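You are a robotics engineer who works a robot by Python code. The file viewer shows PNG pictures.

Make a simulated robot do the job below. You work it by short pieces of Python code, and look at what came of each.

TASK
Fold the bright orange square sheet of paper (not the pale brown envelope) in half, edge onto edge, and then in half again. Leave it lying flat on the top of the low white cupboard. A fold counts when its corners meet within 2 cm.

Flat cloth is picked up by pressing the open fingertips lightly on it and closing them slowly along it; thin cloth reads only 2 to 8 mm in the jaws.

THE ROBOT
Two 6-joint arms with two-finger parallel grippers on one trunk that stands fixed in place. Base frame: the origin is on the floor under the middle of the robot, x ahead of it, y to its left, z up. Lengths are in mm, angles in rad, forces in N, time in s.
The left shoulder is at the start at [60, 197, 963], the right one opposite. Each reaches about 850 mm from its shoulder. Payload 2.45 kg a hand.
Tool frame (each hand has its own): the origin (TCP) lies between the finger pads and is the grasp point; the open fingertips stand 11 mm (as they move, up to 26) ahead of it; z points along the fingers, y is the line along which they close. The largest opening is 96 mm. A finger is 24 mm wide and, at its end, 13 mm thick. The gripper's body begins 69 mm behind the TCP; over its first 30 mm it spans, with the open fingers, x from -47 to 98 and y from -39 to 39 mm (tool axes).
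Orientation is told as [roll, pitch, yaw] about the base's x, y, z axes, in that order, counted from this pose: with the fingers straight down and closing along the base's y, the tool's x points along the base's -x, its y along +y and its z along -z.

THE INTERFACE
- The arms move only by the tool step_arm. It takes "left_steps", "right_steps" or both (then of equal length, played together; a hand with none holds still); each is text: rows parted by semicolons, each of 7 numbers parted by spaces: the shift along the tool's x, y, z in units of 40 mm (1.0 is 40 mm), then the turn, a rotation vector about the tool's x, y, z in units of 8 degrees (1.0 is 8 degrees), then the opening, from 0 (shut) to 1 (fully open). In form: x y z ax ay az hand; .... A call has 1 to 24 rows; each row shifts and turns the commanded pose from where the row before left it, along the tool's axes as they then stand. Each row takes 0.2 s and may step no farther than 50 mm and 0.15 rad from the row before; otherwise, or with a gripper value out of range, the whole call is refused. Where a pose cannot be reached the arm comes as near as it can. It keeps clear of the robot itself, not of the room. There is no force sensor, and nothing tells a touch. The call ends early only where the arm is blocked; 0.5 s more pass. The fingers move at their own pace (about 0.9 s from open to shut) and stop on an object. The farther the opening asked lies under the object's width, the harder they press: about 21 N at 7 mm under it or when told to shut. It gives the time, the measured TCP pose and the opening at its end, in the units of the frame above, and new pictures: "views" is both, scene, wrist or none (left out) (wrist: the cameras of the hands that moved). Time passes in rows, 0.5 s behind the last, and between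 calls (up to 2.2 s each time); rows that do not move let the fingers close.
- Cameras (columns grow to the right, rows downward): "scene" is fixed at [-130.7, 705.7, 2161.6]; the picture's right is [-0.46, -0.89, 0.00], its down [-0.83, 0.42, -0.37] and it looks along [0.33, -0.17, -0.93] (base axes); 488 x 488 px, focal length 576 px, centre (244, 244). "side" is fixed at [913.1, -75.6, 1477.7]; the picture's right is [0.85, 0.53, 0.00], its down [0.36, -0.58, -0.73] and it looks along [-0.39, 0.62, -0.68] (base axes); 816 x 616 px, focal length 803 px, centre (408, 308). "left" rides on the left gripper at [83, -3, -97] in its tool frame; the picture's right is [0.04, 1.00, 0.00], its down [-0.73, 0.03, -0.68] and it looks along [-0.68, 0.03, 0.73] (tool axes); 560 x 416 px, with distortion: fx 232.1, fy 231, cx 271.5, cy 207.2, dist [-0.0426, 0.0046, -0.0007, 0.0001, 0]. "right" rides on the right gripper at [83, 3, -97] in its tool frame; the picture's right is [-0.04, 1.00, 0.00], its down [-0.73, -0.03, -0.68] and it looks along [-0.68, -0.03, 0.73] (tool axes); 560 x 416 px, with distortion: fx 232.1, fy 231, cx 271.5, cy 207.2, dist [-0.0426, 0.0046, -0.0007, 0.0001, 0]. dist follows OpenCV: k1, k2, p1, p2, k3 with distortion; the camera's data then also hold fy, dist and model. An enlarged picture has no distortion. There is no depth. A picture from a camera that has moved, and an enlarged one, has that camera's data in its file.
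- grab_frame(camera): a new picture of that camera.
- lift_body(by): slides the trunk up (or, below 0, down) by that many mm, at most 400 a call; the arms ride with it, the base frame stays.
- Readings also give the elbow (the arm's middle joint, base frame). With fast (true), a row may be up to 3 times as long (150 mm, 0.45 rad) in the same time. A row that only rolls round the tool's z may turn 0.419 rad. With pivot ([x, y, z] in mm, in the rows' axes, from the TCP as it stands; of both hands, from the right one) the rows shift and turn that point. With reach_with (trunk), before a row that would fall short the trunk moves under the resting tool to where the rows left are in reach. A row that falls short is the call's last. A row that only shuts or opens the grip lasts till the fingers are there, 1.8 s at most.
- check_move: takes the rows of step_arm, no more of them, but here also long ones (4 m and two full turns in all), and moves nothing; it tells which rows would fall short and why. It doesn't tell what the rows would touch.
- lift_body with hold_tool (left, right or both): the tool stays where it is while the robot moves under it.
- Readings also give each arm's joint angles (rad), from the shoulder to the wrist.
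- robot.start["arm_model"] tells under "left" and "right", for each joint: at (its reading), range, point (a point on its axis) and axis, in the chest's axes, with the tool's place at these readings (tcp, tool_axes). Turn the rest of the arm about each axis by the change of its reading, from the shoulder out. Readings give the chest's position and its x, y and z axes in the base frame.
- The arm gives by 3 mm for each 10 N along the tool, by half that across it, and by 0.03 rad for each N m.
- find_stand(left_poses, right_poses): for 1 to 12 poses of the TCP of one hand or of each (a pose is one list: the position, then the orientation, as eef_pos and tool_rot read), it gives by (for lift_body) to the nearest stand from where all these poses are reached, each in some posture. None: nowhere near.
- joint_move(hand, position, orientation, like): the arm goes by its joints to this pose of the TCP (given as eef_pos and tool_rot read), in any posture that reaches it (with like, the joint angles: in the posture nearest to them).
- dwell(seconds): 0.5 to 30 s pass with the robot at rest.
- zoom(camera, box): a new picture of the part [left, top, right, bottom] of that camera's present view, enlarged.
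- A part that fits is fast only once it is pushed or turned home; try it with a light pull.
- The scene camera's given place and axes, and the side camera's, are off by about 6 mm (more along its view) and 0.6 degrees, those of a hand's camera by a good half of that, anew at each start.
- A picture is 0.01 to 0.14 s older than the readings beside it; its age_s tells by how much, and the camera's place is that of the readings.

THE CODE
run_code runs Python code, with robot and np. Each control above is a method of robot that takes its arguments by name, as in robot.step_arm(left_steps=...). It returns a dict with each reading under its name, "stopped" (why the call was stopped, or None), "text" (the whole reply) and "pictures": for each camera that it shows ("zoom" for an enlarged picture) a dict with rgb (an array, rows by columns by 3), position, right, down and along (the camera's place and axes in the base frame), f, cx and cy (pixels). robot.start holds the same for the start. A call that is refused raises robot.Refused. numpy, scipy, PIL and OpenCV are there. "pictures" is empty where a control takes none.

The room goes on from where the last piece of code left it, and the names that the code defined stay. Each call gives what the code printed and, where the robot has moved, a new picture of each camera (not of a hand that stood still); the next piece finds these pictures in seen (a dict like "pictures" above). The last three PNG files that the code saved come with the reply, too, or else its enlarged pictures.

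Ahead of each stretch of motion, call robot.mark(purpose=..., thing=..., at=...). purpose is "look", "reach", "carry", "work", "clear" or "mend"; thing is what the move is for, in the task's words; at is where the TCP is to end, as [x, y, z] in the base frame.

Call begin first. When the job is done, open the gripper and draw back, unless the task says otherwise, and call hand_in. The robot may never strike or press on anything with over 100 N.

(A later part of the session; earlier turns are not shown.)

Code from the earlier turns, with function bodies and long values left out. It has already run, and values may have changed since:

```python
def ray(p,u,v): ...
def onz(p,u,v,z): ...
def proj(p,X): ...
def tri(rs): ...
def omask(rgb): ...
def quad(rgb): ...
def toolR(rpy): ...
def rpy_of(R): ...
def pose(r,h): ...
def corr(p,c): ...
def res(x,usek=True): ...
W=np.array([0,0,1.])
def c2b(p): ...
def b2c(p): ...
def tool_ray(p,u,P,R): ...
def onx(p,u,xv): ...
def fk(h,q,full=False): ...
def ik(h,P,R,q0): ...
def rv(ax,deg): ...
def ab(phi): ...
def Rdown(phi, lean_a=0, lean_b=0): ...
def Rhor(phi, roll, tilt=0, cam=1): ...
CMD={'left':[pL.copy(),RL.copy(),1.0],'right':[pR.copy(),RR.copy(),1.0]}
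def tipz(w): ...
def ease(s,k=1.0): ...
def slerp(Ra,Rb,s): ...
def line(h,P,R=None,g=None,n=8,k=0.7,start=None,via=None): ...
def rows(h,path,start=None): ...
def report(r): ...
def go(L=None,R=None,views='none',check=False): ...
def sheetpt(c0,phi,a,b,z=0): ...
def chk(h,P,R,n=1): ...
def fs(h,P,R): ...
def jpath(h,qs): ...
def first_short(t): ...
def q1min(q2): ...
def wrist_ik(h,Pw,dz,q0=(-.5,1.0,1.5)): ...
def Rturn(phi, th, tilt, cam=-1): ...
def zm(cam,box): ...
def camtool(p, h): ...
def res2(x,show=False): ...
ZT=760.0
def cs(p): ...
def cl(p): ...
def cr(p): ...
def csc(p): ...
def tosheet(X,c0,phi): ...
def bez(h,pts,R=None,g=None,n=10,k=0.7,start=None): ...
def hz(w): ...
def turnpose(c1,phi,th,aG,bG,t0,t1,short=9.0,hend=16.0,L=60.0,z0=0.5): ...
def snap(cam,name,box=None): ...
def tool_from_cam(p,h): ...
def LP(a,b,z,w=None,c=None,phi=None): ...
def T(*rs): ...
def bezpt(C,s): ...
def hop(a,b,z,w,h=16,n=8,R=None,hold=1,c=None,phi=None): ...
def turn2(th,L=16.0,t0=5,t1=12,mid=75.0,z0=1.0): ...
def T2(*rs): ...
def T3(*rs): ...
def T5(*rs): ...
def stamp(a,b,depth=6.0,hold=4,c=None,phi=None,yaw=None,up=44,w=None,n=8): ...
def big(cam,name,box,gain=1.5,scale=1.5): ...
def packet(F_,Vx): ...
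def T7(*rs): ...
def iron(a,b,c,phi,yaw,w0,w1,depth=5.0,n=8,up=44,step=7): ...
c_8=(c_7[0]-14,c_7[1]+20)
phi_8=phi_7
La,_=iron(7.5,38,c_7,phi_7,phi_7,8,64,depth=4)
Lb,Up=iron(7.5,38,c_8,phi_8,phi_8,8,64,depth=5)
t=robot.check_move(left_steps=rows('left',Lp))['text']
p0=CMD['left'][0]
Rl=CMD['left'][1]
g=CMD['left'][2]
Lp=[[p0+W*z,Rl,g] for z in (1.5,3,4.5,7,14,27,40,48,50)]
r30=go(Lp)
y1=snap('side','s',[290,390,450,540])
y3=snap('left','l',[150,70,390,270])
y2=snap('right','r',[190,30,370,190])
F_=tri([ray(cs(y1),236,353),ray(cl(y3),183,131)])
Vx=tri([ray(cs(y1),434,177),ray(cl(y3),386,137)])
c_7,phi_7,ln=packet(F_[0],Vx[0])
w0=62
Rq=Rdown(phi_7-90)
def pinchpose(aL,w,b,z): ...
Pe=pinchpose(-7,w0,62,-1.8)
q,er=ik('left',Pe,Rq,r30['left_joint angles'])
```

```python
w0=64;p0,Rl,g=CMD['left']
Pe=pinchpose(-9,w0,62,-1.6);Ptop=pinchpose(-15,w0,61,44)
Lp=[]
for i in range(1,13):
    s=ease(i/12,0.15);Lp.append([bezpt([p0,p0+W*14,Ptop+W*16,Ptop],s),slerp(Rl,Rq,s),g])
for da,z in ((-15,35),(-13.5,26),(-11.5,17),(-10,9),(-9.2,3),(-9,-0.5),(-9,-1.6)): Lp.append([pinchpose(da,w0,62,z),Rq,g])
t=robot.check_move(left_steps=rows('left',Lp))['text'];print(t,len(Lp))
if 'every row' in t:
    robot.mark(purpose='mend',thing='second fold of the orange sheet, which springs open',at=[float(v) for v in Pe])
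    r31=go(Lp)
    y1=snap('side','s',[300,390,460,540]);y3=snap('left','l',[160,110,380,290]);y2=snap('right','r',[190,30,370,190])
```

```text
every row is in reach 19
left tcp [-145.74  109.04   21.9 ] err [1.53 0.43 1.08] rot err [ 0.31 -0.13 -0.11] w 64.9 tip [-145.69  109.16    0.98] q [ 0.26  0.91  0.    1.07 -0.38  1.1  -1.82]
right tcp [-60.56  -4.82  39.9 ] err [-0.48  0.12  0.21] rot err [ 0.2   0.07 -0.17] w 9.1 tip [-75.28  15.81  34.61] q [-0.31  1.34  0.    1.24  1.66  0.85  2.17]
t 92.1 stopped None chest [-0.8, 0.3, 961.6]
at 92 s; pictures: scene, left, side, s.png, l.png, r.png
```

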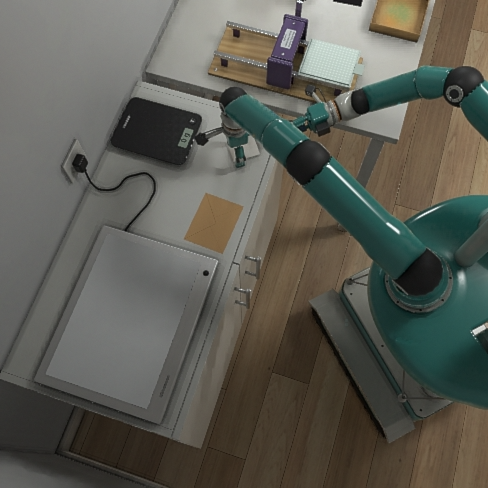

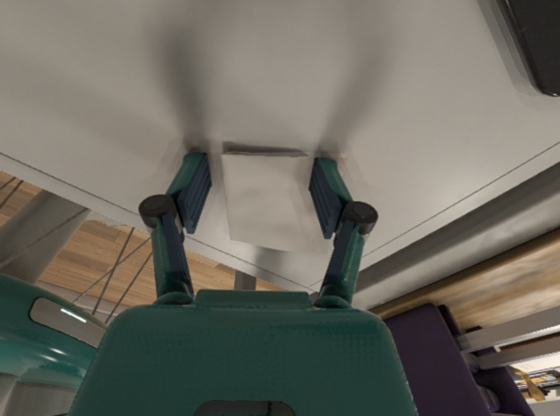

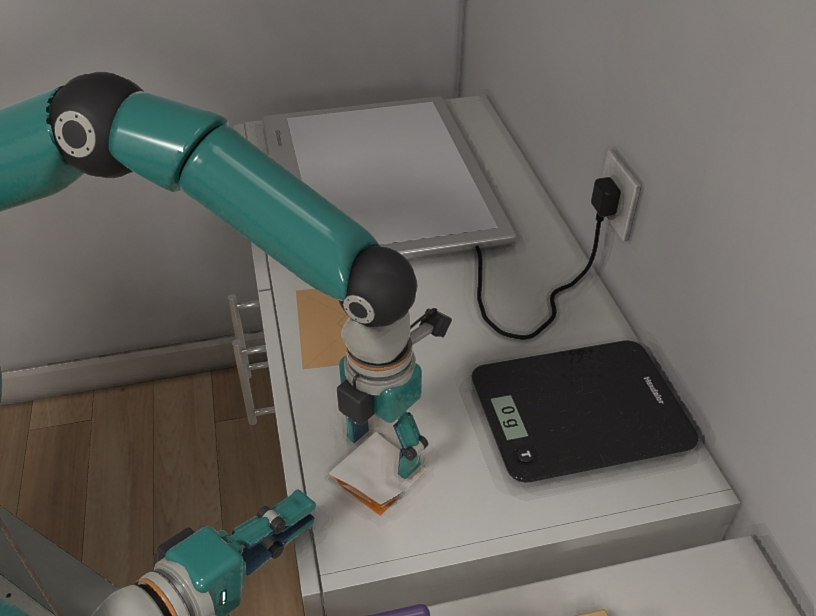

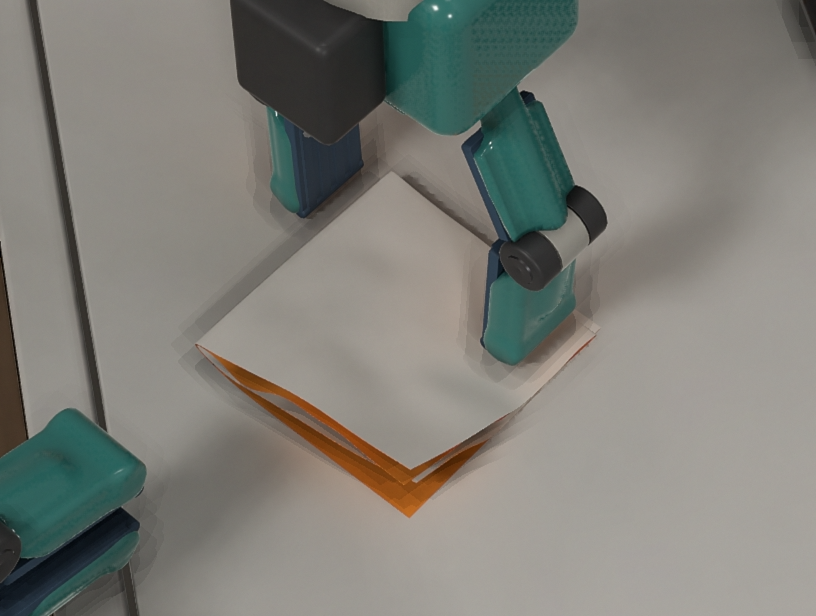

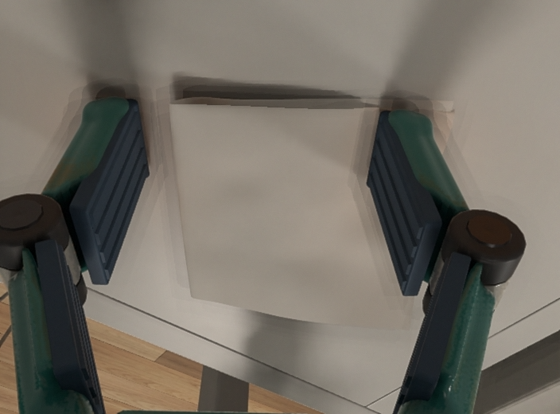

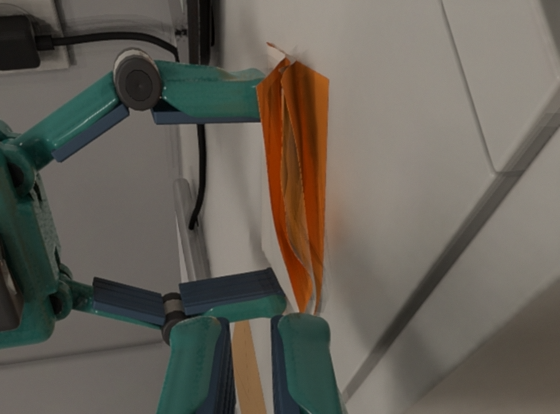

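```python
Lp=[[pinchpose(-9,w,62,-1.4),Rq,w/96] for w in (60,56,52,48,44)]
Lp+=[Lp[-1]]
r32=go(Lp)
y1=snap('side','s',[300,390,460,540]);y3=snap('left','l',[180,110,360,270]);y2=snap('right','r',[190,30,370,190])
```

```text
left tcp [-155.87  102.92   25.5 ] err [-0.51  0.18  1.19] rot err [ 0.27 -0.37 -0.05] w 44.6 tip [-155.71  103.03    1.16] q [ 0.27  0.87  0.    1.13 -0.38  1.07 -1.82]
right tcp [-60.63  -4.75  40.  ] err [-0.55  0.19  0.31] rot err [ 0.2   0.07 -0.17] w 9.1 tip [-75.35  15.88  34.71] q [-0.31  1.34  0.    1.24  1.66  0.85  2.17]
t 93.9 stopped None chest [-0.8, 0.3, 961.5]
at 94 s; pictures: scene, left, side, s.png, l.png, r.png
```

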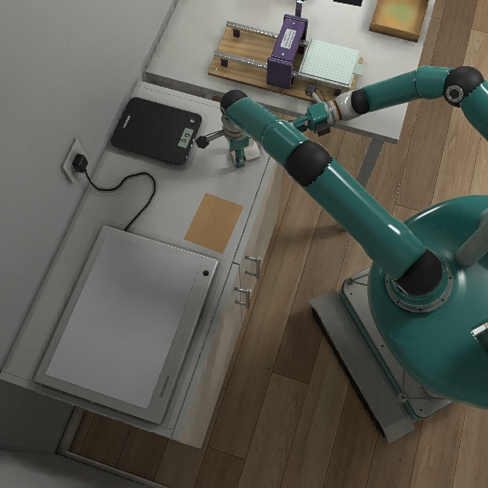

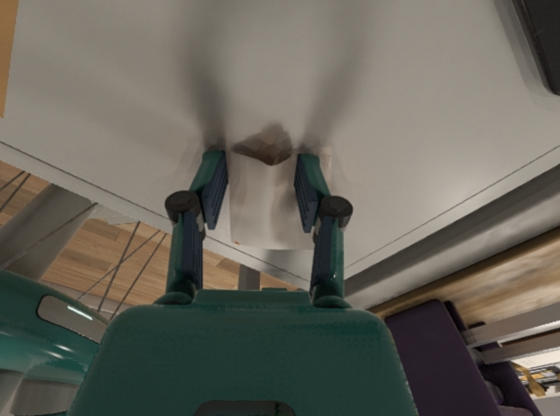

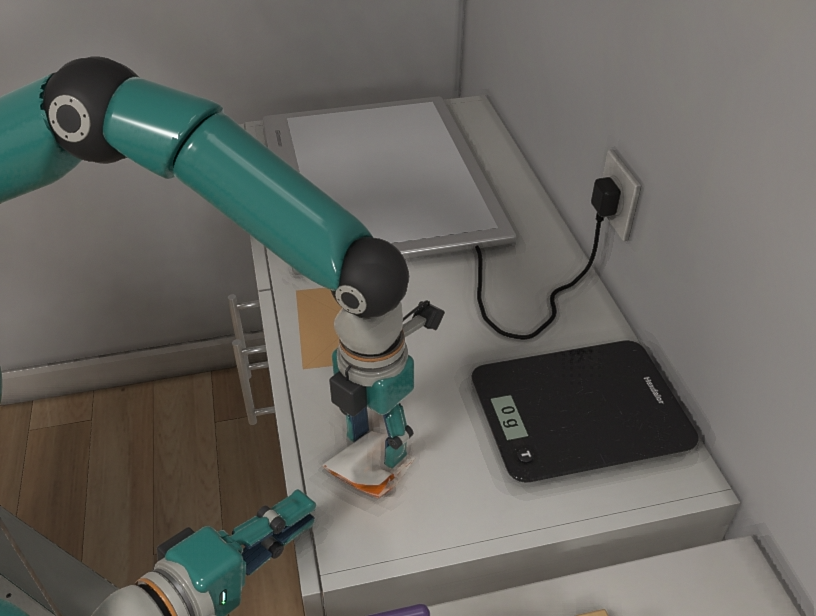

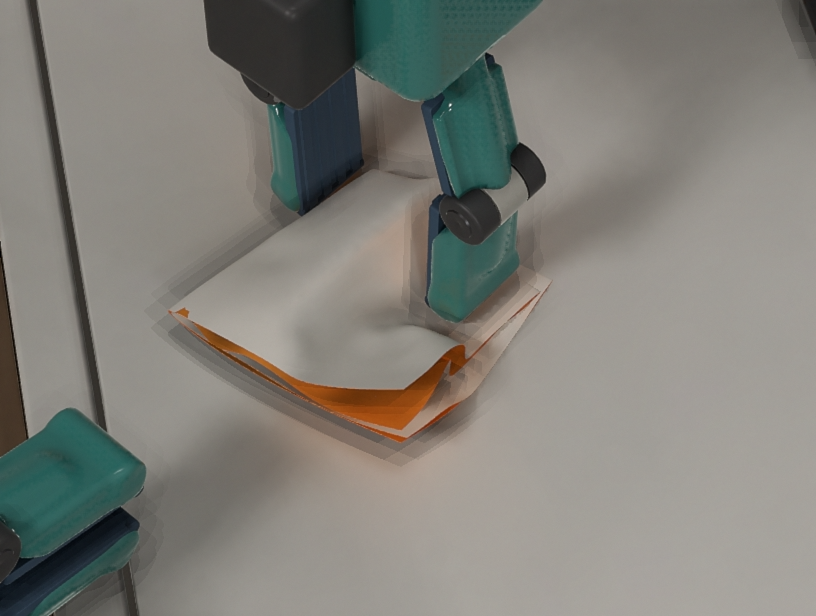

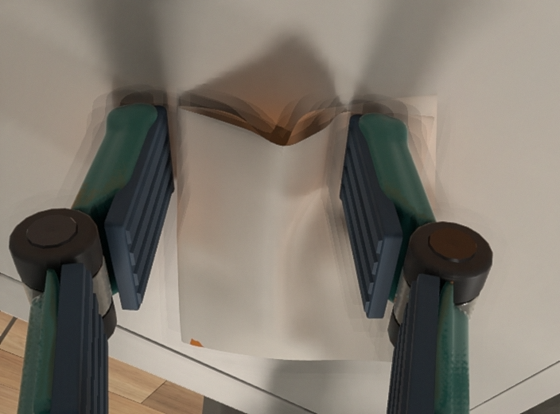

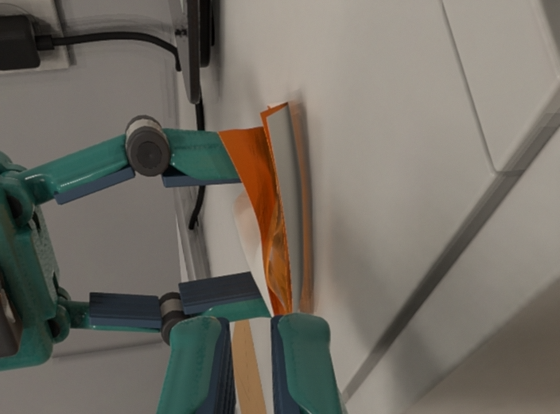

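```python
Lp=[[pinchpose(-10,w,62,z),Rq,w/96] for w,z in ((49,-1.0),(55,-0.5),(60,3),(64,12),(64,26),(64,40),(64,50),(64,53))]
robot.mark(purpose='clear',thing='folded orange sheet',at=[float(v) for v in Lp[-1][0]])
r33=go(Lp)
y1=snap('side','s',[300,390,460,540]);y3=snap('left','l',[180,90,360,250]);y2=snap('right','r',[190,30,370,190])
```

```text
left tcp [-145.11  105.86   74.  ] err [ 2.96 -2.17 -1.42] rot err [-0.05 -0.03  0.07] w 64.0 tip [-145.1   105.84   52.88] q [ 0.23  0.85  0.    1.02 -0.36  1.22 -1.84]
right tcp [-60.48  -4.46  39.7 ] err [-0.41  0.48  0.01] rot err [ 0.06 -0.03 -0.11] w 9.1 tip [-75.22  16.13  34.33] q [-0.31  1.34  0.    1.24  1.66  0.85  2.17]
t 95.8 stopped None chest [1.1, 0.2, 962.4]
at 96 s; pictures: scene, left, side, s.png, l.png, r.png
```

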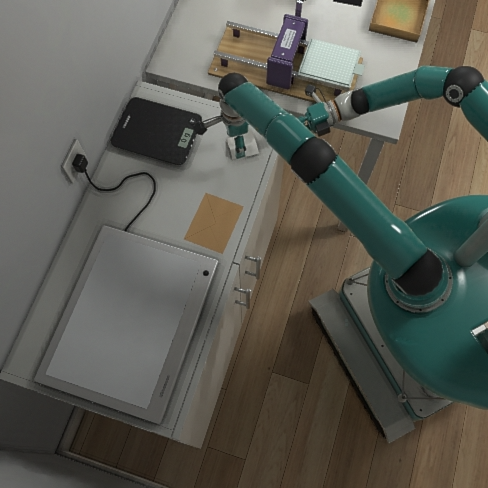

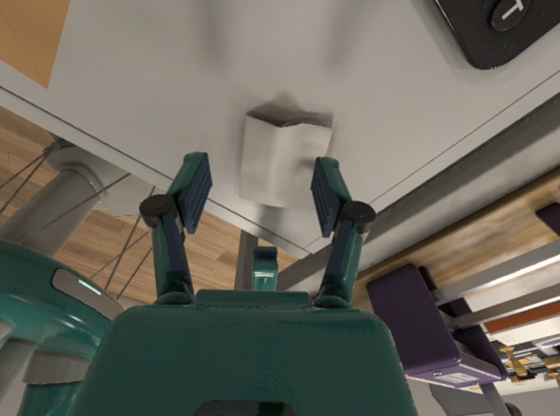

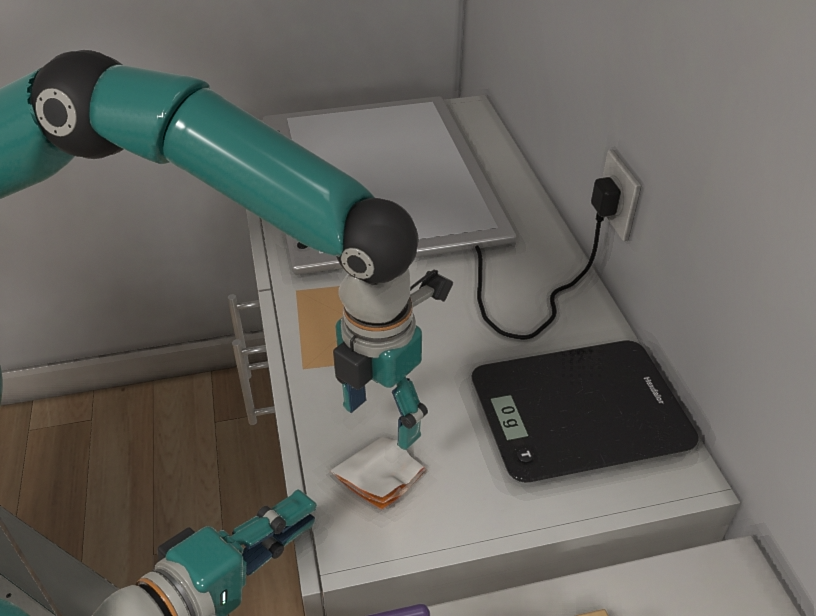

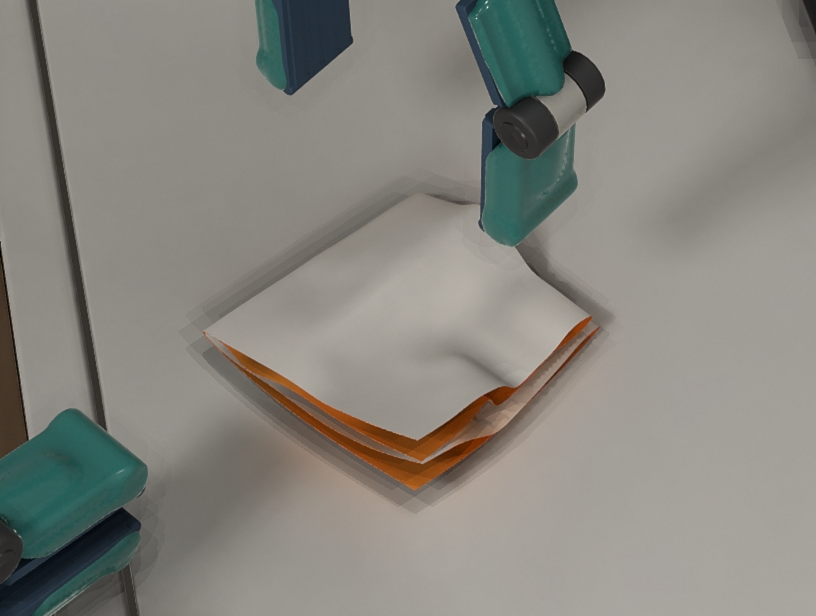

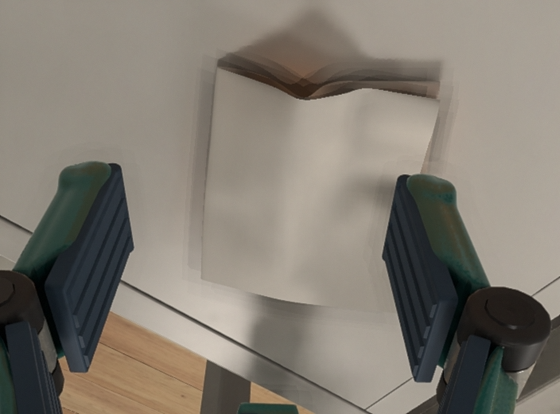

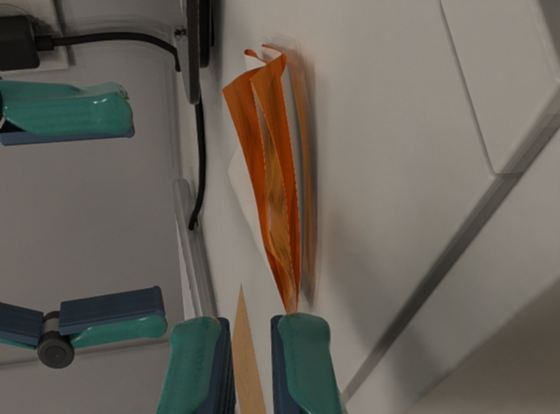

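```python
print('low FR',T7(ray(cs(y1),416,490),ray(cr(y2),286,55)))
print('P2/P3',T7(ray(cs(y1),422,463),ray(cr(y2),250,81)))
print('top',T7(ray(cs(y1),417,441),ray(cr(y2),222,90)))
print('low rear',T7(ray(cs(y1),601,326),ray(cr(y2),263,45),ray(cl(y3),440,83)))
print('top rear',T7(ray(cs(y1),591,317),ray(cr(y2),245,51),ray(cl(y3),438,98)))
print('crease front',T7(ray(cs(y1),203,333),ray(cl(y3),202,279)))
print('vertex',T7(ray(cs(y1),420,194),ray(cl(y3),218,67)))
print('ridge',T7(ray(cr(y2),237,147),ray(cl(y3),305,100)))
ya=big('side','s',[325,425,435,520]);yc=big('right','r',[245,40,315,160],scale=2);yb=big('left','l',[230,90,345,215],scale=2)
```

```text
low FR (array([77.64,  1.44, 12.57]), array([2., 2.]))
P2/P3 (array([74.51,  4.65, 20.63]), array([0.6, 0.6]))
top (array([72.99,  4.81, 28.27]), array([0.5, 0.5]))
low rear (array([73.52, 74.54,  2.38]), array([0.5, 0.9, 0.4]))
top rear (array([72.39, 72.18,  8.8 ]), array([0.8, 0.9, 0.4]))
crease front (array([ 1.57,  1.59, 10.33]), array([0., 0.]))
vertex (array([ 9.  , 75.92,  2.19]), array([0.2, 0.2]))
ridge (array([37.31, 73.37, 14.16]), array([3.5, 3.5]))
at 96 s; pictures: s.png, r.png, l.png
```

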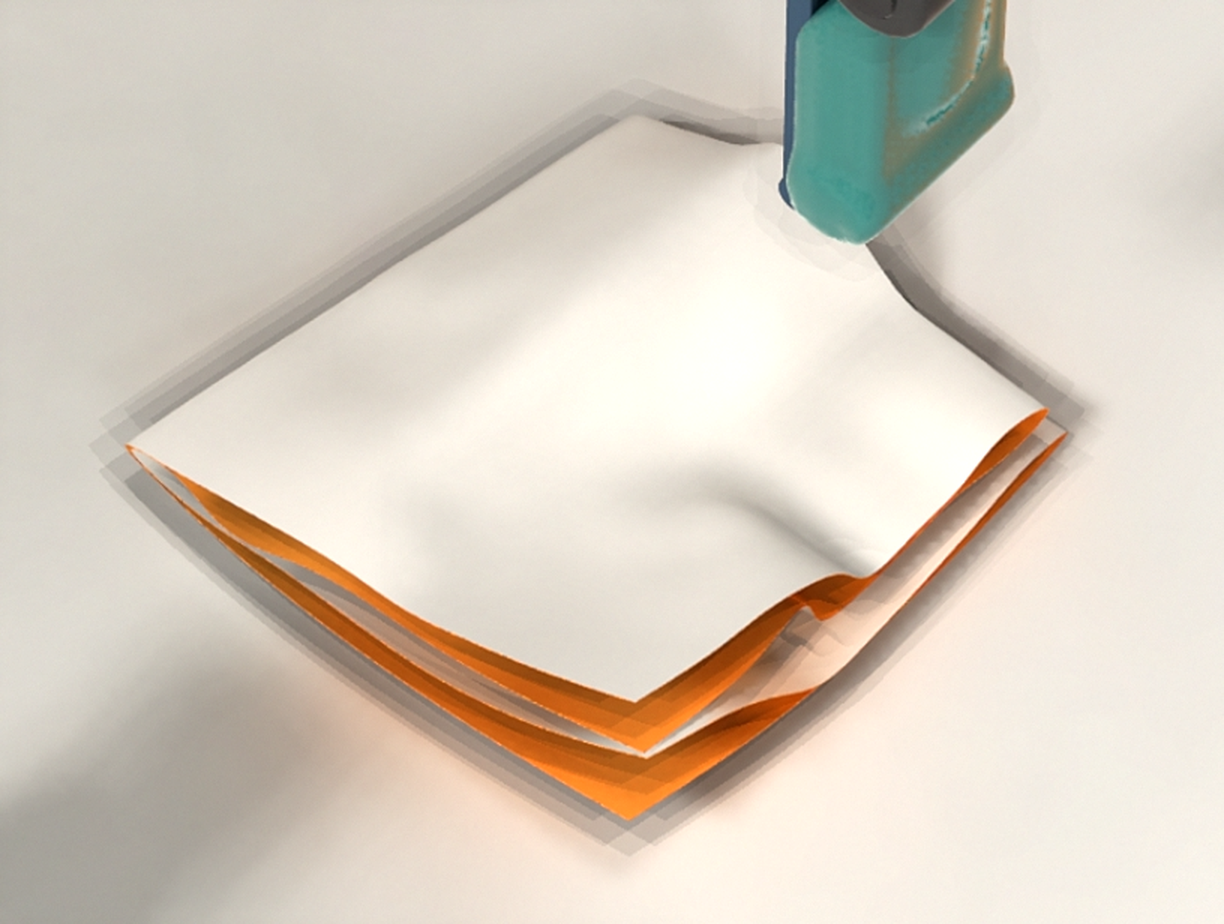

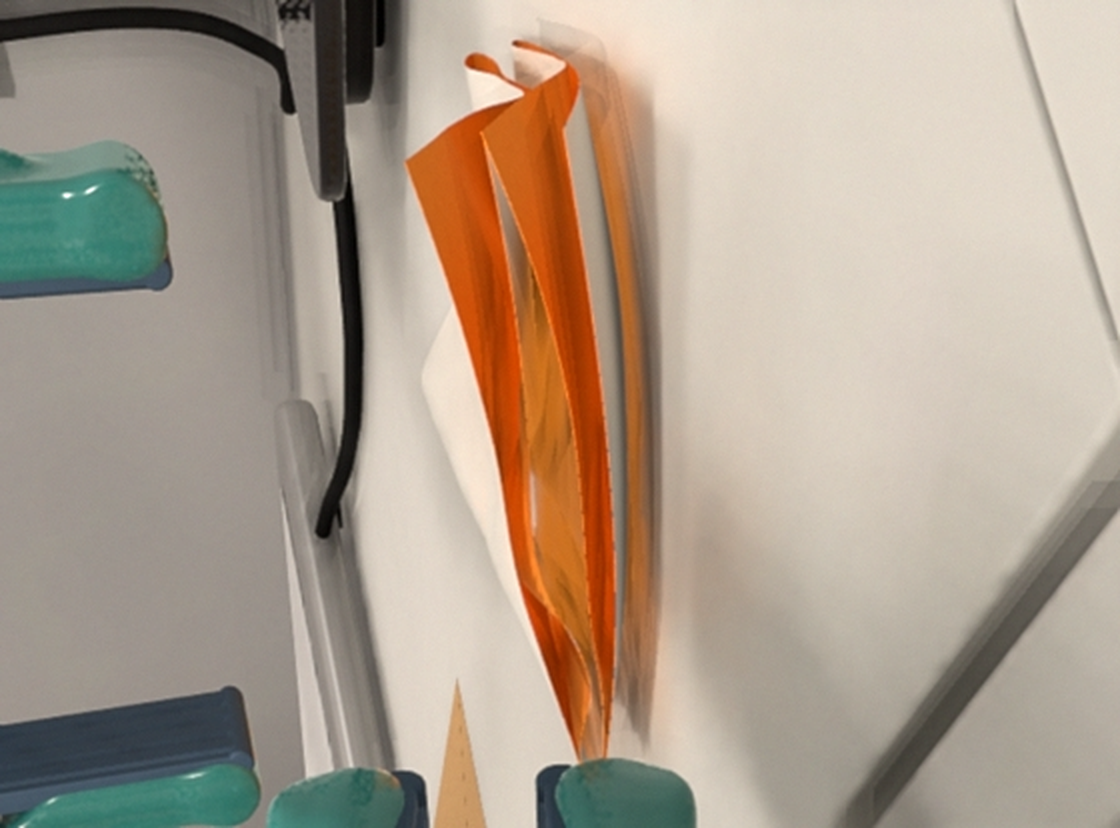

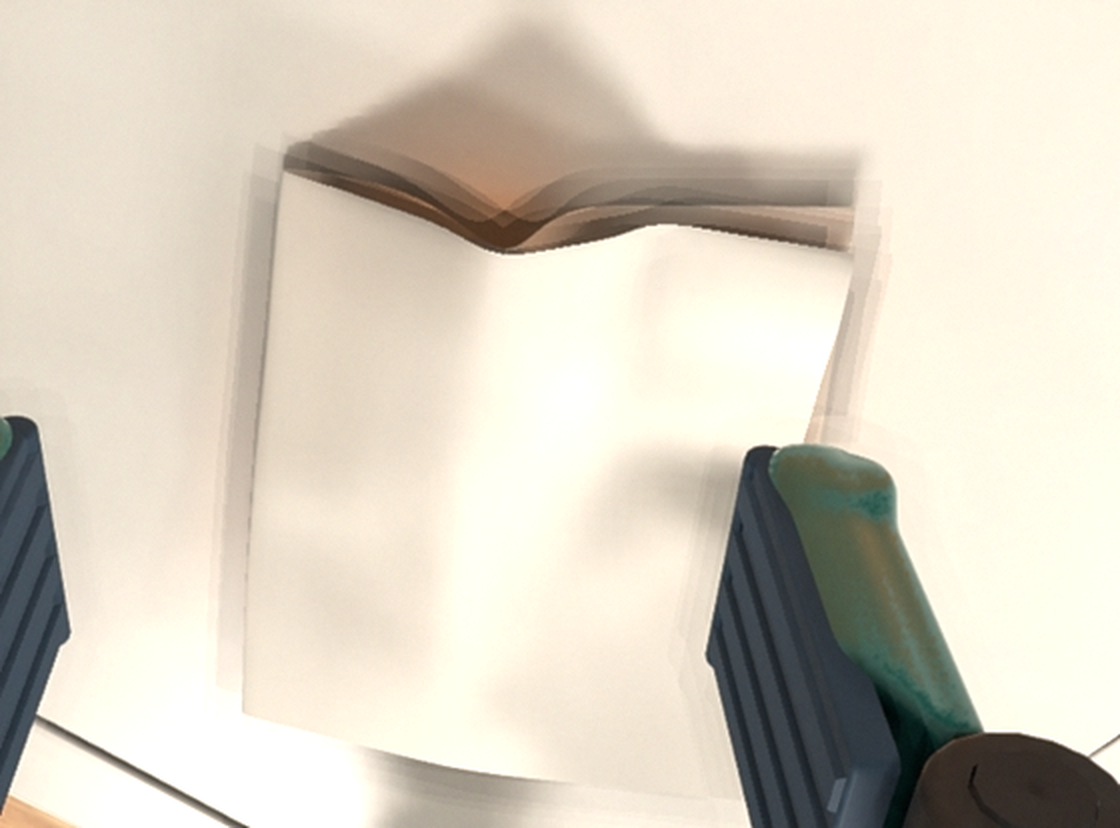

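```python
import time
wC=8
Pe=LP(36,63,-2.5,wC,c_7,phi_7);p0=CMD['left'][0];top=LP(36,63,46,wC,c_7,phi_7)
Lp=bez('left',[top,Pe+W*25,Pe],Rdown(phi_7-92),n=10,k=0.8)
for l in Lp: l[2]=wC/96
Lp+=[Lp[-1]]
Up=line('left',top,n=6,k=0.9,start=Lp[-1])
robot.mark(purpose='mend',thing='ridge in the folded orange sheet',at=[float(v) for v in Pe])
r34=go(Lp+Up)
y1=snap('side','s',[300,390,460,540]);y3=snap('left','l',[190,90,370,250]);y2=snap('right','r',[190,30,370,190])
```

```text
left tcp [-135.82  116.51   71.5 ] err [ 1.52 -0.55 -1.65] rot err [-0.21 -0.   -0.05] w 8.3 tip [-135.82  116.42   45.64] q [ 0.23  0.91  0.    0.9  -0.36  1.27 -1.89]
right tcp [-60.48  -4.46  39.7 ] err [-0.41  0.48  0.01] rot err [ 0.06 -0.03 -0.11] w 9.1 tip [-75.22  16.13  34.33] q [-0.31  1.34  0.    1.24  1.66  0.85  2.17]
t 99.6 stopped None chest [1.1, 0.1, 962.5]
at 100 s; pictures: scene, left, side, s.png, l.png, r.png
```

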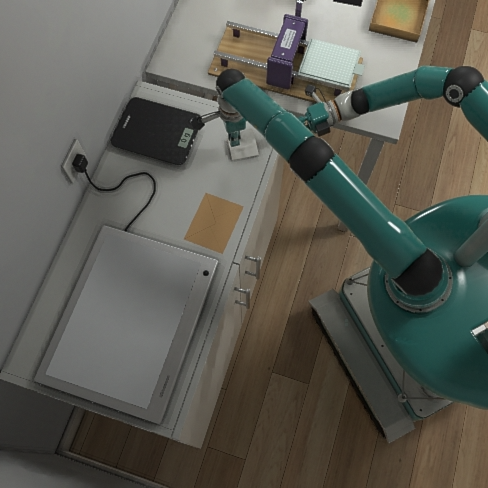

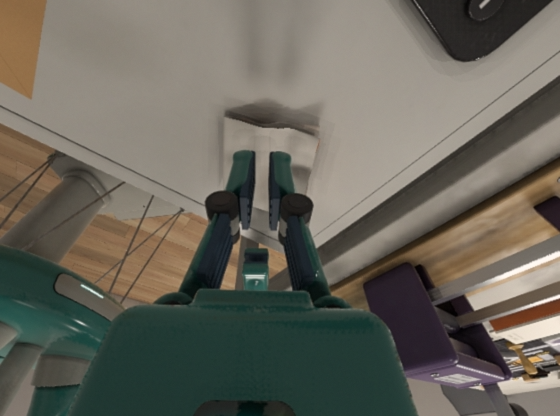

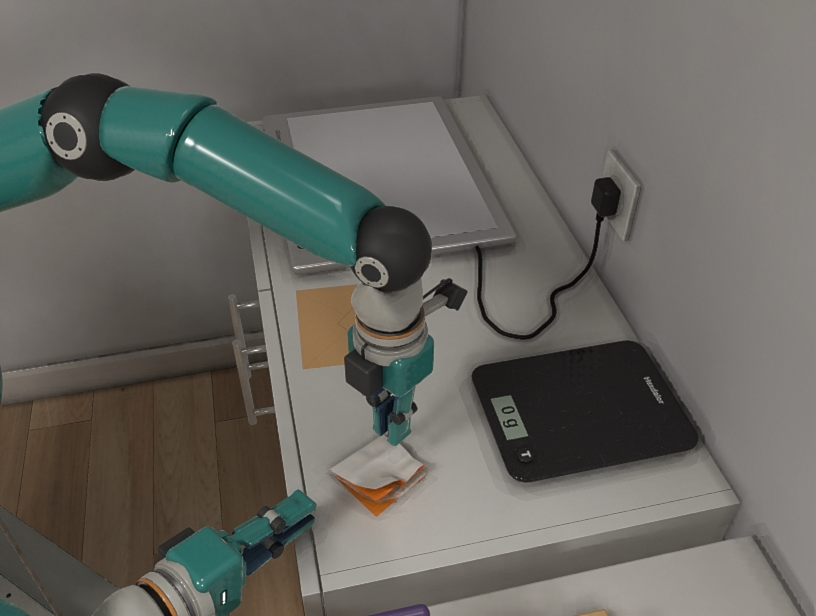

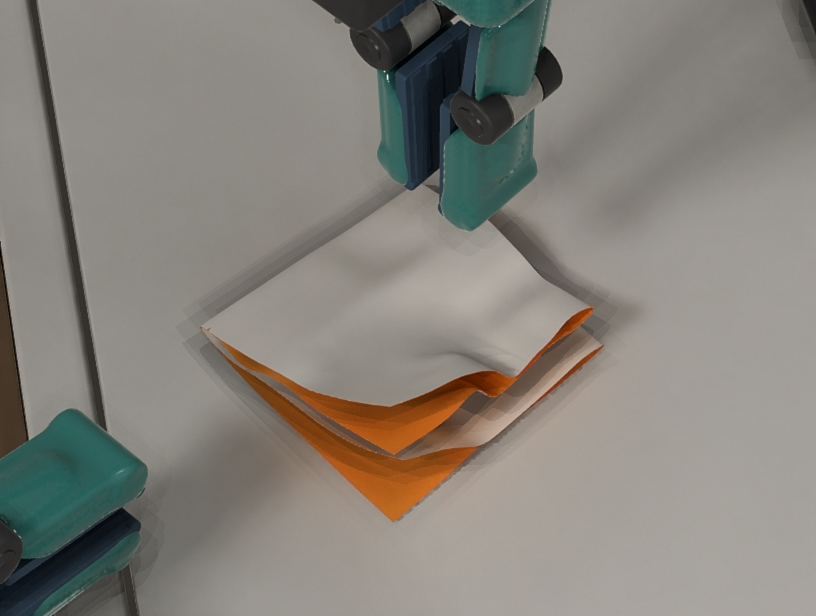

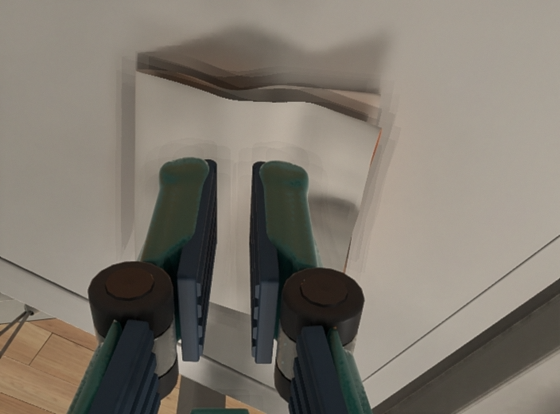

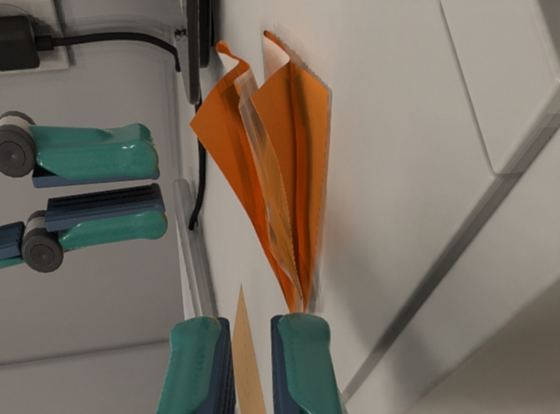

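```python
print('low FR',T7(ray(cs(y1),393,522),ray(cr(y2),332,94)))
print('P2',T7(ray(cs(y1),402,459),ray(cr(y2),253,97)))
print('top',T7(ray(cs(y1),390,406),ray(cr(y2),189,124)))
print('low rear',T7(ray(cs(y1),604,346),ray(cr(y2),264,31),ray(cl(y3),380,93)))
print('top rear',T7(ray(cs(y1),593,308),ray(cr(y2),217,43),ray(cl(y3),381,128)))
print('crease front',tosheet(onz(cs(y1),200,328,ZT+4),c_7,phi_7),'vertex',tosheet(onz(cl(y3),136,68,ZT+2),c_7,phi_7))
open('shell.py','w').write('''
import numpy as np, scipy.sparse as sp, scipy.sparse.linalg as sl
class Shell:
    def __init__(s,n=12,D=190.,ty=34,t=0.6,pat=0):
        s.n=n;s.h=h=150/n;s.D=D;s.ty=np.radians(ty);s.t=t;m=n//2
        I,J=np.meshgrid(range(n+1),range(n+1),indexing='ij');s.I=I=I.ravel();s.J=J=J.ravel()
        idx=lambda i,j:i*(n+1)+j
        F=[]
        for i in range(n):
            for j in range(n):
                a,b,c,d=idx(i,j),idx(i+1,j),idx(i+1,j+1),idx(i,j+1)
                F+=[(a,b,c),(a,c,d)] if ((i+j)%2==0 or pat) else [(a,b,d),(b,c,d)]
        s.F=F=np.array(F);E={}
        for f in F:
            for k in range(3): E.setdefault(tuple(sorted((f[k],f[(k+1)%3]))),[]).append((f[k],f[(k+1)%3],f[(k+2)%3]))
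        s.E=np.array(list(E));U=np.c_[I,J]*h;s.l0=np.linalg.norm(U[s.E[:,0]]-U[s.E[:,1]],axis=1)
        s.H=np.array([(v[0][0],v[0][1],v[0][2],v[1][2]) for v in E.values() if len(v)==2])
        s.wH=np.sum((U[s.H[:,0]]-U[s.H[:,1]])**2,1)/h**2
        s.a=abs(I-m)*h;s.b=75-abs(J-m)*h
        lay=lambda i,j:np.where(i>m,np.where(j>m,0,1),np.where(j>m,3,2))
        s.layer=lay(I,J)
        mi=(I[s.H[:,0]]+I[s.H[:,1]])/2;mj=(J[s.H[:,0]]+J[s.H[:,1]])/2
        s.Ha=abs(mi-m)*h;s.Hb=75-abs(mj-m)*h;s.Hl=lay(mi,mj)
        s.c2=mi==m;s.c1=mj==m
        s.alongA=(J[s.H[:,0]]==J[s.H[:,1]])&~s.c1;s.alongB=(I[s.H[:,0]]==I[s.H[:,1]])&~s.c2
        s.m=np.zeros(len(I));np.add.at(s.m,F.ravel(),h*h/6*7.85e-4)
        P=[];T=[]
        for p in range(m+1):
            for q in range(m+1):
                L=[idx(m+p,m+q),idx(m+p,m-q),idx(m-p,m-q),idx(m-p,m+q)]
                for k in range(3):
                    if L[k]!=L[k+1] and not(p==0): P.append((L[k],L[k+1]))
                if p==0 and q: P.append((L[0],L[1]));P.append((L[1],L[0]))
        s.P=np.array(P);s.tP=np.where(s.a[s.P[:,0]]==0,0,t)
        z=np.array([0,1,2,3])[s.layer]*t
        z=np.where(I==m,1.5*t,np.where(J==m,np.where(I>m,.5*t,2.5*t),z))
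        s.X0=np.c_[s.a,s.b,z+0.2];s.X=s.X0.copy()
        s.ref=np.zeros(len(s.H));th,_=s.ang(s.X);s.flat=np.where(s.c1|s.c2,np.pi*np.sign(th),0);s.ref=s.flat.copy()
        X=s.X.copy();X[:,2]-=0.002*((s.a-37)**2+(s.b-37)**2)
        s.msign=np.sign(np.where(s.alongA|s.alongB,s.ang(X)[0]-s.ang(s.X)[0],0))
        s.reset()
    def reset(s): s.th0=np.where(s.c1|s.c2,np.sign(s.flat)*(np.pi-s.ty),0.);s.X=s.X0.copy()
    def ang(s,X):
        x0,x1,x2,x3=(X[s.H[:,k]] for k in range(4));e=x1-x0;le=np.linalg.norm(e,axis=1)[:,None]
        n1=np.cross(e,x2-x0);n2=np.cross(x3-x0,e);a1=np.sum(n1*n1,1)[:,None];a2=np.sum(n2*n2,1)[:,None]
        th=np.arctan2(np.sum(np.cross(n1,n2)*e/le,1),np.sum(n1*n2,1))
        th=s.ref+(th-s.ref+np.pi)%(2*np.pi)-np.pi
        g2=-le*n1/a1;g3=-le*n2/a2
        u2=np.sum((x2-x0)*e,1)[:,None]/le**2;u3=np.sum((x3-x0)*e,1)[:,None]/le**2
        return th,np.stack([-(1-u2)*g2-(1-u3)*g3,-u2*g2-u3*g3,g2,g3],1)
    def rj(s,X,pins=None,jac=True):
        R=[];Js=[];N=len(X)*3
        def add(r,ids,g):
            R.append(r)
            if jac:
                k=ids.shape[1];Js.append(sp.csr_matrix((g.ravel(),(np.repeat(np.arange(len(r)),3*k),(ids[:,:,None]*3+np.arange(3)).ravel())),shape=(len(r),N)))
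        d=X[s.E[:,1]]-X[s.E[:,0]];l=np.linalg.norm(d,axis=1);u=d/l[:,None];k=np.sqrt(s.ks)
        add(k*(l-s.l0),s.E,k*np.stack([-u,u],1))
        th,g=s.ang(X);k=np.sqrt(s.D*s.wH);add(k*(th-s.th0),s.H,g*k[:,None,None])
        k=np.sqrt(60.);gap=X[s.P[:,1],2]-X[s.P[:,0],2]-s.tP;on=gap<0;ez=np.array([0,0,1.])
        add(k*gap*on,s.P,k*on[:,None,None]*np.stack([-ez,ez])[None])
        on=X[:,2]<0;add(k*X[:,2]*on,np.arange(len(X))[:,None],k*on[:,None,None]*ez)
        if pins is not None:
            ids,z=pins;add(k*(X[ids,2]-z),ids[:,None],k*np.ones((len(ids),1,1))*ez)
        r=np.concatenate(R);E=.5*r@r+s.m@X[:,2]
        return (E,r,sp.vstack(Js).tocsr()) if jac else E
    ks=1500.
    def solve(s,it=300,pins=None):
        X=s.X;lam=0.05;G=np.c_[np.zeros((len(X),2)),s.m].ravel()
        for i in range(it):
            E,r,Jm=s.rj(X,pins);g=Jm.T@r+G;A=(Jm.T@Jm).tocsc()
            for _ in range(12):
                lu=sl.splu(A+lam*sp.identity(A.shape[0],format='csc'));dx=-lu.solve(g)
                Xn=X+dx.reshape(-1,3)
                d=Xn[s.E[:,1]]-Xn[s.E[:,0]];nE=len(s.E)
                q=np.sqrt(s.ks)*(np.linalg.norm(d,axis=1)-s.l0)-r[:nE]-Jm[:nE]@dx
                Xn=Xn-lu.solve(Jm[:nE].T@q).reshape(-1,3)
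                En=s.rj(Xn,pins,False)
                if En<E: lam=max(lam/3,1e-4);break
                lam*=4
            else: break
            X=Xn
            if E-En<1e-4 and lam<0.01: break
        s.X=X;return E
    def info(s):
        n=s.n;m=n//2;id_=lambda i,j:s.X[i*(n+1)+j]
        C=[id_(n,n),id_(n,0),id_(0,0),id_(0,n)]
        return 'corners z %s d %.0f rear %.0f %.0f max %.0f'%(np.round([c[2] for c in C]),np.linalg.norm(C[0]-C[3]),id_(n,m)[2],id_(0,m)[2],s.X[:,2].max())
    def setline(s,kind,pos,deg,layers=(0,1,2,3),rng=(-1,80)):
        if kind=='b': k=s.alongA&(abs(s.Hb-pos)<s.h/2)&(s.Ha>rng[0])&(s.Ha<rng[1])
        else: k=s.alongB&(abs(s.Ha-pos)<s.h/2)&(s.Hb>rng[0])&(s.Hb<rng[1])
        k&=np.isin(s.Hl,layers);s.th0[k]=s.msign[k]*np.radians(deg)
''')
import importlib,sys;sys.path.insert(0,'.');import shell;importlib.reload(shell)
sh=shell.Shell()
X=sh.X+np.random.randn(*sh.X.shape)*.01;th,g=sh.ang(X);X2=X.copy();dX=np.random.randn(*X.shape)*1e-5
print(np.abs(sh.ang(X+dX)[0]-th-np.sum(g*dX[sh.H],(1,2))).max())
t0=time.time();sh.solve();print('natural',sh.info(),time.time()-t0)
```

```text
low FR (array([71.21, -3.  ,  0.34]), array([0.5, 0.5]))
P2 (array([70.72,  2.2 , 20.69]), array([0., 0.]))
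top (array([66.13,  3.08, 38.15]), array([0.4, 0.4]))
low rear (array([77.81, 70.99,  2.09]), array([0.6, 0.8, 0.3]))
top rear (array([75.85, 68.5 , 19.25]), array([0.6, 0.8, 0.3]))
crease front [-3.65  5.16  4.  ] vertex [ 7.49 77.55  2.  ]
9.72476907215667e-12
natural corners z [-0.  3. 17. 28.] d 28 rear 3 23 max 28 0.18473291397094727
at 100 s; pictures: none, as the robot has not moved
```

```python
def base(sh):
    sh.reset()
    sh.setline('b',37.5,-28,(1,2,3),(35,80))
    sh.setline('b',37.5,-15,(1,),(0,35))
    sh.setline('a',37.5,28,(0,1,2,3),(40,80));sh.setline('a',50,-25,(2,3),(45,80));sh.setline('a',50,-12,(0,1),(45,80))
    sh.setline('b',25,-10,(1,3),(35,80))
for D,ty in ((190,34),(300,34),(300,38),(450,34)):
    sh=shell.Shell(D=D,ty=ty);sh.solve();s1=sh.info();base(sh);sh.solve();print(D,ty,'natural',s1,'| now',sh.info())
sh=shell.Shell(D=330,ty=36)
for pos in (12.5,25,37.5,50):
    for deg in (20,35,50):
        base(sh);sh.setline('b',pos,deg);sh.solve();print('T',pos,deg,sh.info())
for pos in (25,37.5):
    for deg in (20,35):
        base(sh);sh.setline('b',pos,deg);sh.setline('b',pos+12.5,deg);sh.solve();print('TT',pos,deg,sh.info())
for pos in (12.5,25,37.5):
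    for deg in (35,50):
        base(sh);sh.setline('a',pos,deg,(2,3));sh.solve();s1=sh.info()
        base(sh);sh.setline('a',pos,deg,(2,3));sh.setline('b',37.5,10);sh.solve();print('F',pos,deg,s1,'| +T10',sh.info())
```

```text
190 34 natural corners z [-0.  3. 17. 28.] d 28 rear 3 23 max 28 | now corners z [-0.  6.  9. 16.] d 16 rear 3 14 max 16
300 34 natural corners z [ 0.  5. 27. 37.] d 38 rear 4 33 max 37 | now corners z [ 0.  7. 29. 36.] d 37 rear 3 33 max 36
300 38 natural corners z [ 0.  6. 33. 43.] d 45 rear 4 39 max 44 | now corners z [-0.  7. 35. 43.] d 45 rear 3 39 max 43
450 34 natural corners z [ 0.  6. 32. 41.] d 43 rear 4 38 max 42 | now corners z [-0.  7. 35. 41.] d 43 rear 3 38 max 41
T 12.5 20 corners z [-0.  7. 31. 39.] d 41 rear 3 36 max 41
T 12.5 35 corners z [ 1.  5.  7. 11.] d 10 rear 2 16 max 17
T 12.5 50 corners z [1. 3. 4. 5.] d 4 rear 1 11 max 13
T 25 20 corners z [-0.  6. 31. 39.] d 40 rear 2 36 max 41
T 25 35 corners z [ 1.  6. 24. 32.] d 32 rear 2 29 max 37
T 25 50 corners z [1. 2. 3. 4.] d 3 rear -0 7 max 16
T 37.5 20 corners z [-0.  3. 26. 33.] d 34 rear 2 32 max 36
T 37.5 35 corners z [-0.  1.  6.  8.] d 8 rear 0 6 max 15
T 37.5 50 corners z [-0.  2.  3.  5.] d 5 rear 0 5 max 17
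T 50 20 corners z [ 0.  5. 32. 41.] d 43 rear 2 38 max 41
T 50 35 corners z [ 0.  4. 26. 37.] d 37 rear 1 32 max 37
T 50 50 corners z [-0.  6. 10. 13.] d 13 rear 0 4 max 16
TT 25 20 corners z [ 0.  2. 25. 27.] d 28 rear 2 26 max 33
TT 25 35 corners z [0. 1. 2. 3.] d 3 rear -0 5 max 20
TT 37.5 20 corners z [ 0.  1. 25. 34.] d 35 rear 1 32 max 37
TT 37.5 35 corners z [-0.  2.  3.  5.] d 6 rear 0 4 max 19
F 12.5 35 corners z [ 0.  4.  5. 11.] d 12 rear 4 10 max 11 | +T10 corners z [0. 2. 2. 8.] d 9 rear 3 8 max 11
F 12.5 50 corners z [-0.  4.  4. 10.] d 10 rear 3 8 max 10 | +T10 corners z [-0.  1.  1.  6.] d 7 rear 2 6 max 9
F 25 35 corners z [ 0.  4.  5. 10.] d 11 rear 4 9 max 15 | +T10 corners z [0. 3. 4. 9.] d 10 rear 3 8 max 15
F 25 50 corners z [-0.  3.  4.  8.] d 10 rear 4 8 max 16 | +T10 corners z [-0.  1.  2.  6.] d 8 rear 2 6 max 17
F 37.5 35 corners z [ 0.  7. 11. 17.] d 18 rear 5 15 max 19 | +T10 corners z [ 0.  4. 14. 18.] d 19 rear 3 17 max 20
F 37.5 50 corners z [ 0.  6.  6. 10.] d 12 rear 4 9 max 20 | +T10 corners z [ 0.  4.  6. 10.] d 12 rear 3 9 max 20
at 100 s; pictures: none, as the robot has not moved
```

```python
src=open('shell.py').read()
src=src.replace("""            ids,z=pins;add(k*(X[ids,2]-z),ids[:,None],k*np.ones((len(ids),1,1))*ez)""",
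"""            for ids,ax,val,uni in pins:
                ee=np.eye(3)[ax];dv=X[ids,ax]-val;on=np.ones(len(ids)) if not uni else (dv*uni>0)*1.
                add(k*dv*on,ids[:,None],k*on[:,None,None]*ee)""")
src+='''
    def yieldup(s):
        th,_=s.ang(s.X);d=th-s.th0;ex=np.sign(d)*np.maximum(abs(d)-s.ty,0);s.th0+=ex;return abs(ex).max()
    def step(s,pins=None,k=5):
        for _ in range(k):
            s.solve(40,pins)
            if s.yieldup()<0.01: break
    def sel(s,a0,a1,b0,b1): return np.where((s.a>=a0)&(s.a<=a1)&(s.b>=b0)&(s.b<=b1))[0]
    def press(s,ids,n=4,extra=()):
        z0=s.X[ids,2].max()
        for f in np.linspace(0,1,n+1)[1:]: s.step([(ids,2,z0+(3*s.t-z0)*f,1)]+list(extra))
    def pinch(s,A,B,ax,e,n=8,stop=False,bias=True):
        # A stays, B moves by e along ax
        s.press(B if stop else np.r_[A,B]);XA=s.X[A].copy();XB=s.X[B].copy()
        for f in np.linspace(0,1,n+1)[1:]:
            P=[(B,2,XB[:,2],0),(B,ax,XB[:,ax]+e*f,0),(B,1-ax,XB[:,1-ax],0),(A,ax,XA[:,ax],0),(A,1-ax,XA[:,1-ax],0)]
            P.append((A,2,np.minimum(XA[:,2],3),0))
            s.step(P)
        s.held=s.X.copy();s.step(None)
'''
open('shell.py','w').write(src);importlib.reload(shell)
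import copy
def prof(sh,l=3):
    m=sh.n//2;Zg=sh.X[:,2].reshape(sh.n+1,sh.n+1)
    return (Zg[m::-1,m:] if l==3 else Zg[m:,m:]).T.round(0)
MOD={}
for n,D,ty in ((12,300,34),(16,260,31)):
    sh=shell.Shell(n=n,D=D,ty=ty);sh.setline('b',37.5,-30,(1,),(0,80));sh.solve();print('A',sh.info())
    sh.pinch(sh.sel(0,0,49,76),sh.sel(55,69,49,76),0,-12,stop=True);print('B',sh.info());print(prof(sh))
    sh.press(sh.sel(24,44,49,76));sh.step();print('now',sh.info());print(prof(sh));MOD[n]=sh
```

```text
Traceback (most recent call last):
  File "code73", line 27, in <module>
    open('shell.py','w').write(src);importlib.reload(shell)
                                    ~~~~~~~~~~~~~~~~^^^^^^^
ImportError: module shell not in sys.modules
at 100 s; pictures: none, as the robot has not moved
```

```python
import copy
NS={};exec(src,NS);Shell=NS['Shell']
def prof(sh,l=3):
    m=sh.n//2;Zg=sh.X[:,2].reshape(sh.n+1,sh.n+1)
    return (Zg[m::-1,m:] if l==3 else Zg[m:,m:]).T.round(0)
MOD={}
for n,D,ty in ((12,300,34),(16,260,31)):
    t0=time.time()
    sh=Shell(n=n,D=D,ty=ty);sh.setline('b',37.5,-30,(1,),(0,80));sh.solve();print('A',sh.info())
    sh.pinch(sh.sel(0,0,49,76),sh.sel(55,69,49,76),0,-12,stop=True);print('B',sh.info());print(prof(sh))
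    sh.press(sh.sel(24,44,49,76));sh.step();print('now',sh.info(),time.time()-t0);print(prof(sh));MOD[n]=sh
```

```text
A corners z [ 0.  6. 25. 35.] d 36 rear 4 32 max 36
B corners z [ 0.  6. 26. 36.] d 37 rear 4 32 max 36
[[ 1.  7. 12. 17. 22. 27. 32.]
 [ 1.  8. 14. 19. 24. 30. 35.]
 [ 1.  8. 14. 20. 25. 30. 36.]
 [ 1.  7. 14. 20. 25. 31. 36.]
 [ 1.  7. 13. 19. 25. 31. 36.]
 [ 0.  7. 13. 19. 25. 31. 36.]
 [ 0.  7. 13. 19. 25. 30. 36.]]
now corners z [ 0.  6. 26. 36.] d 37 rear 4 32 max 36 3.0437088012695312
[[ 1.  7. 12. 17. 22. 27. 32.]
 [ 1.  8. 14. 19. 24. 30. 35.]
 [ 1.  8. 14. 20. 25. 30. 36.]
 [ 1.  7. 14. 20. 25. 31. 36.]
 [ 1.  7. 13. 19. 25. 31. 36.]
 [ 0.  7. 13. 19. 25. 31. 36.]
 [ 0.  7. 13. 19. 25. 30. 36.]]
A corners z [ 0.  5. 21. 30.] d 30 rear 4 27 max 30
B corners z [ 0.  5. 21. 30.] d 31 rear 4 27 max 31
[[ 2.  5.  9. 12. 15. 18. 21. 24. 27.]
 [ 2.  6. 10. 13. 16. 20. 23. 26. 29.]
 [ 1.  6. 10. 14. 17. 20. 24. 27. 30.]
 [ 1.  6. 10. 14. 17. 21. 24. 27. 31.]
 [ 1.  5. 10. 13. 17. 21. 24. 27. 31.]
 [ 1.  5.  9. 13. 17. 21. 24. 27. 31.]
 [ 1.  5.  9. 13. 17. 20. 24. 27. 31.]
 [ 1.  5.  9. 13. 17. 20. 24. 27. 31.]
 [ 1.  5.  9. 13. 17. 20. 24. 27. 30.]]
now corners z [ 0.  5. 21. 30.] d 31 rear 4 27 max 31 3.5870361328125
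[[ 2.  5.  9. 12. 15. 18. 21. 24. 27.]
 [ 2.  6. 10. 13. 16. 20. 23. 26. 29.]
 [ 1.  6. 10. 14. 17. 20. 24. 27. 30.]
 [ 1.  6. 10. 14. 17. 21. 24. 27. 31.]
 [ 1.  5. 10. 13. 17. 21. 24. 27. 31.]
 [ 1.  5.  9. 13. 17. 21. 24. 27. 31.]
 [ 1.  5.  9. 13. 17. 20. 24. 27. 31.]
 [ 1.  5.  9. 13. 17. 20. 24. 27. 31.]
 [ 1.  5.  9. 13. 17. 20. 24. 27. 30.]]
at 100 s; pictures: none, as the robot has not moved
```

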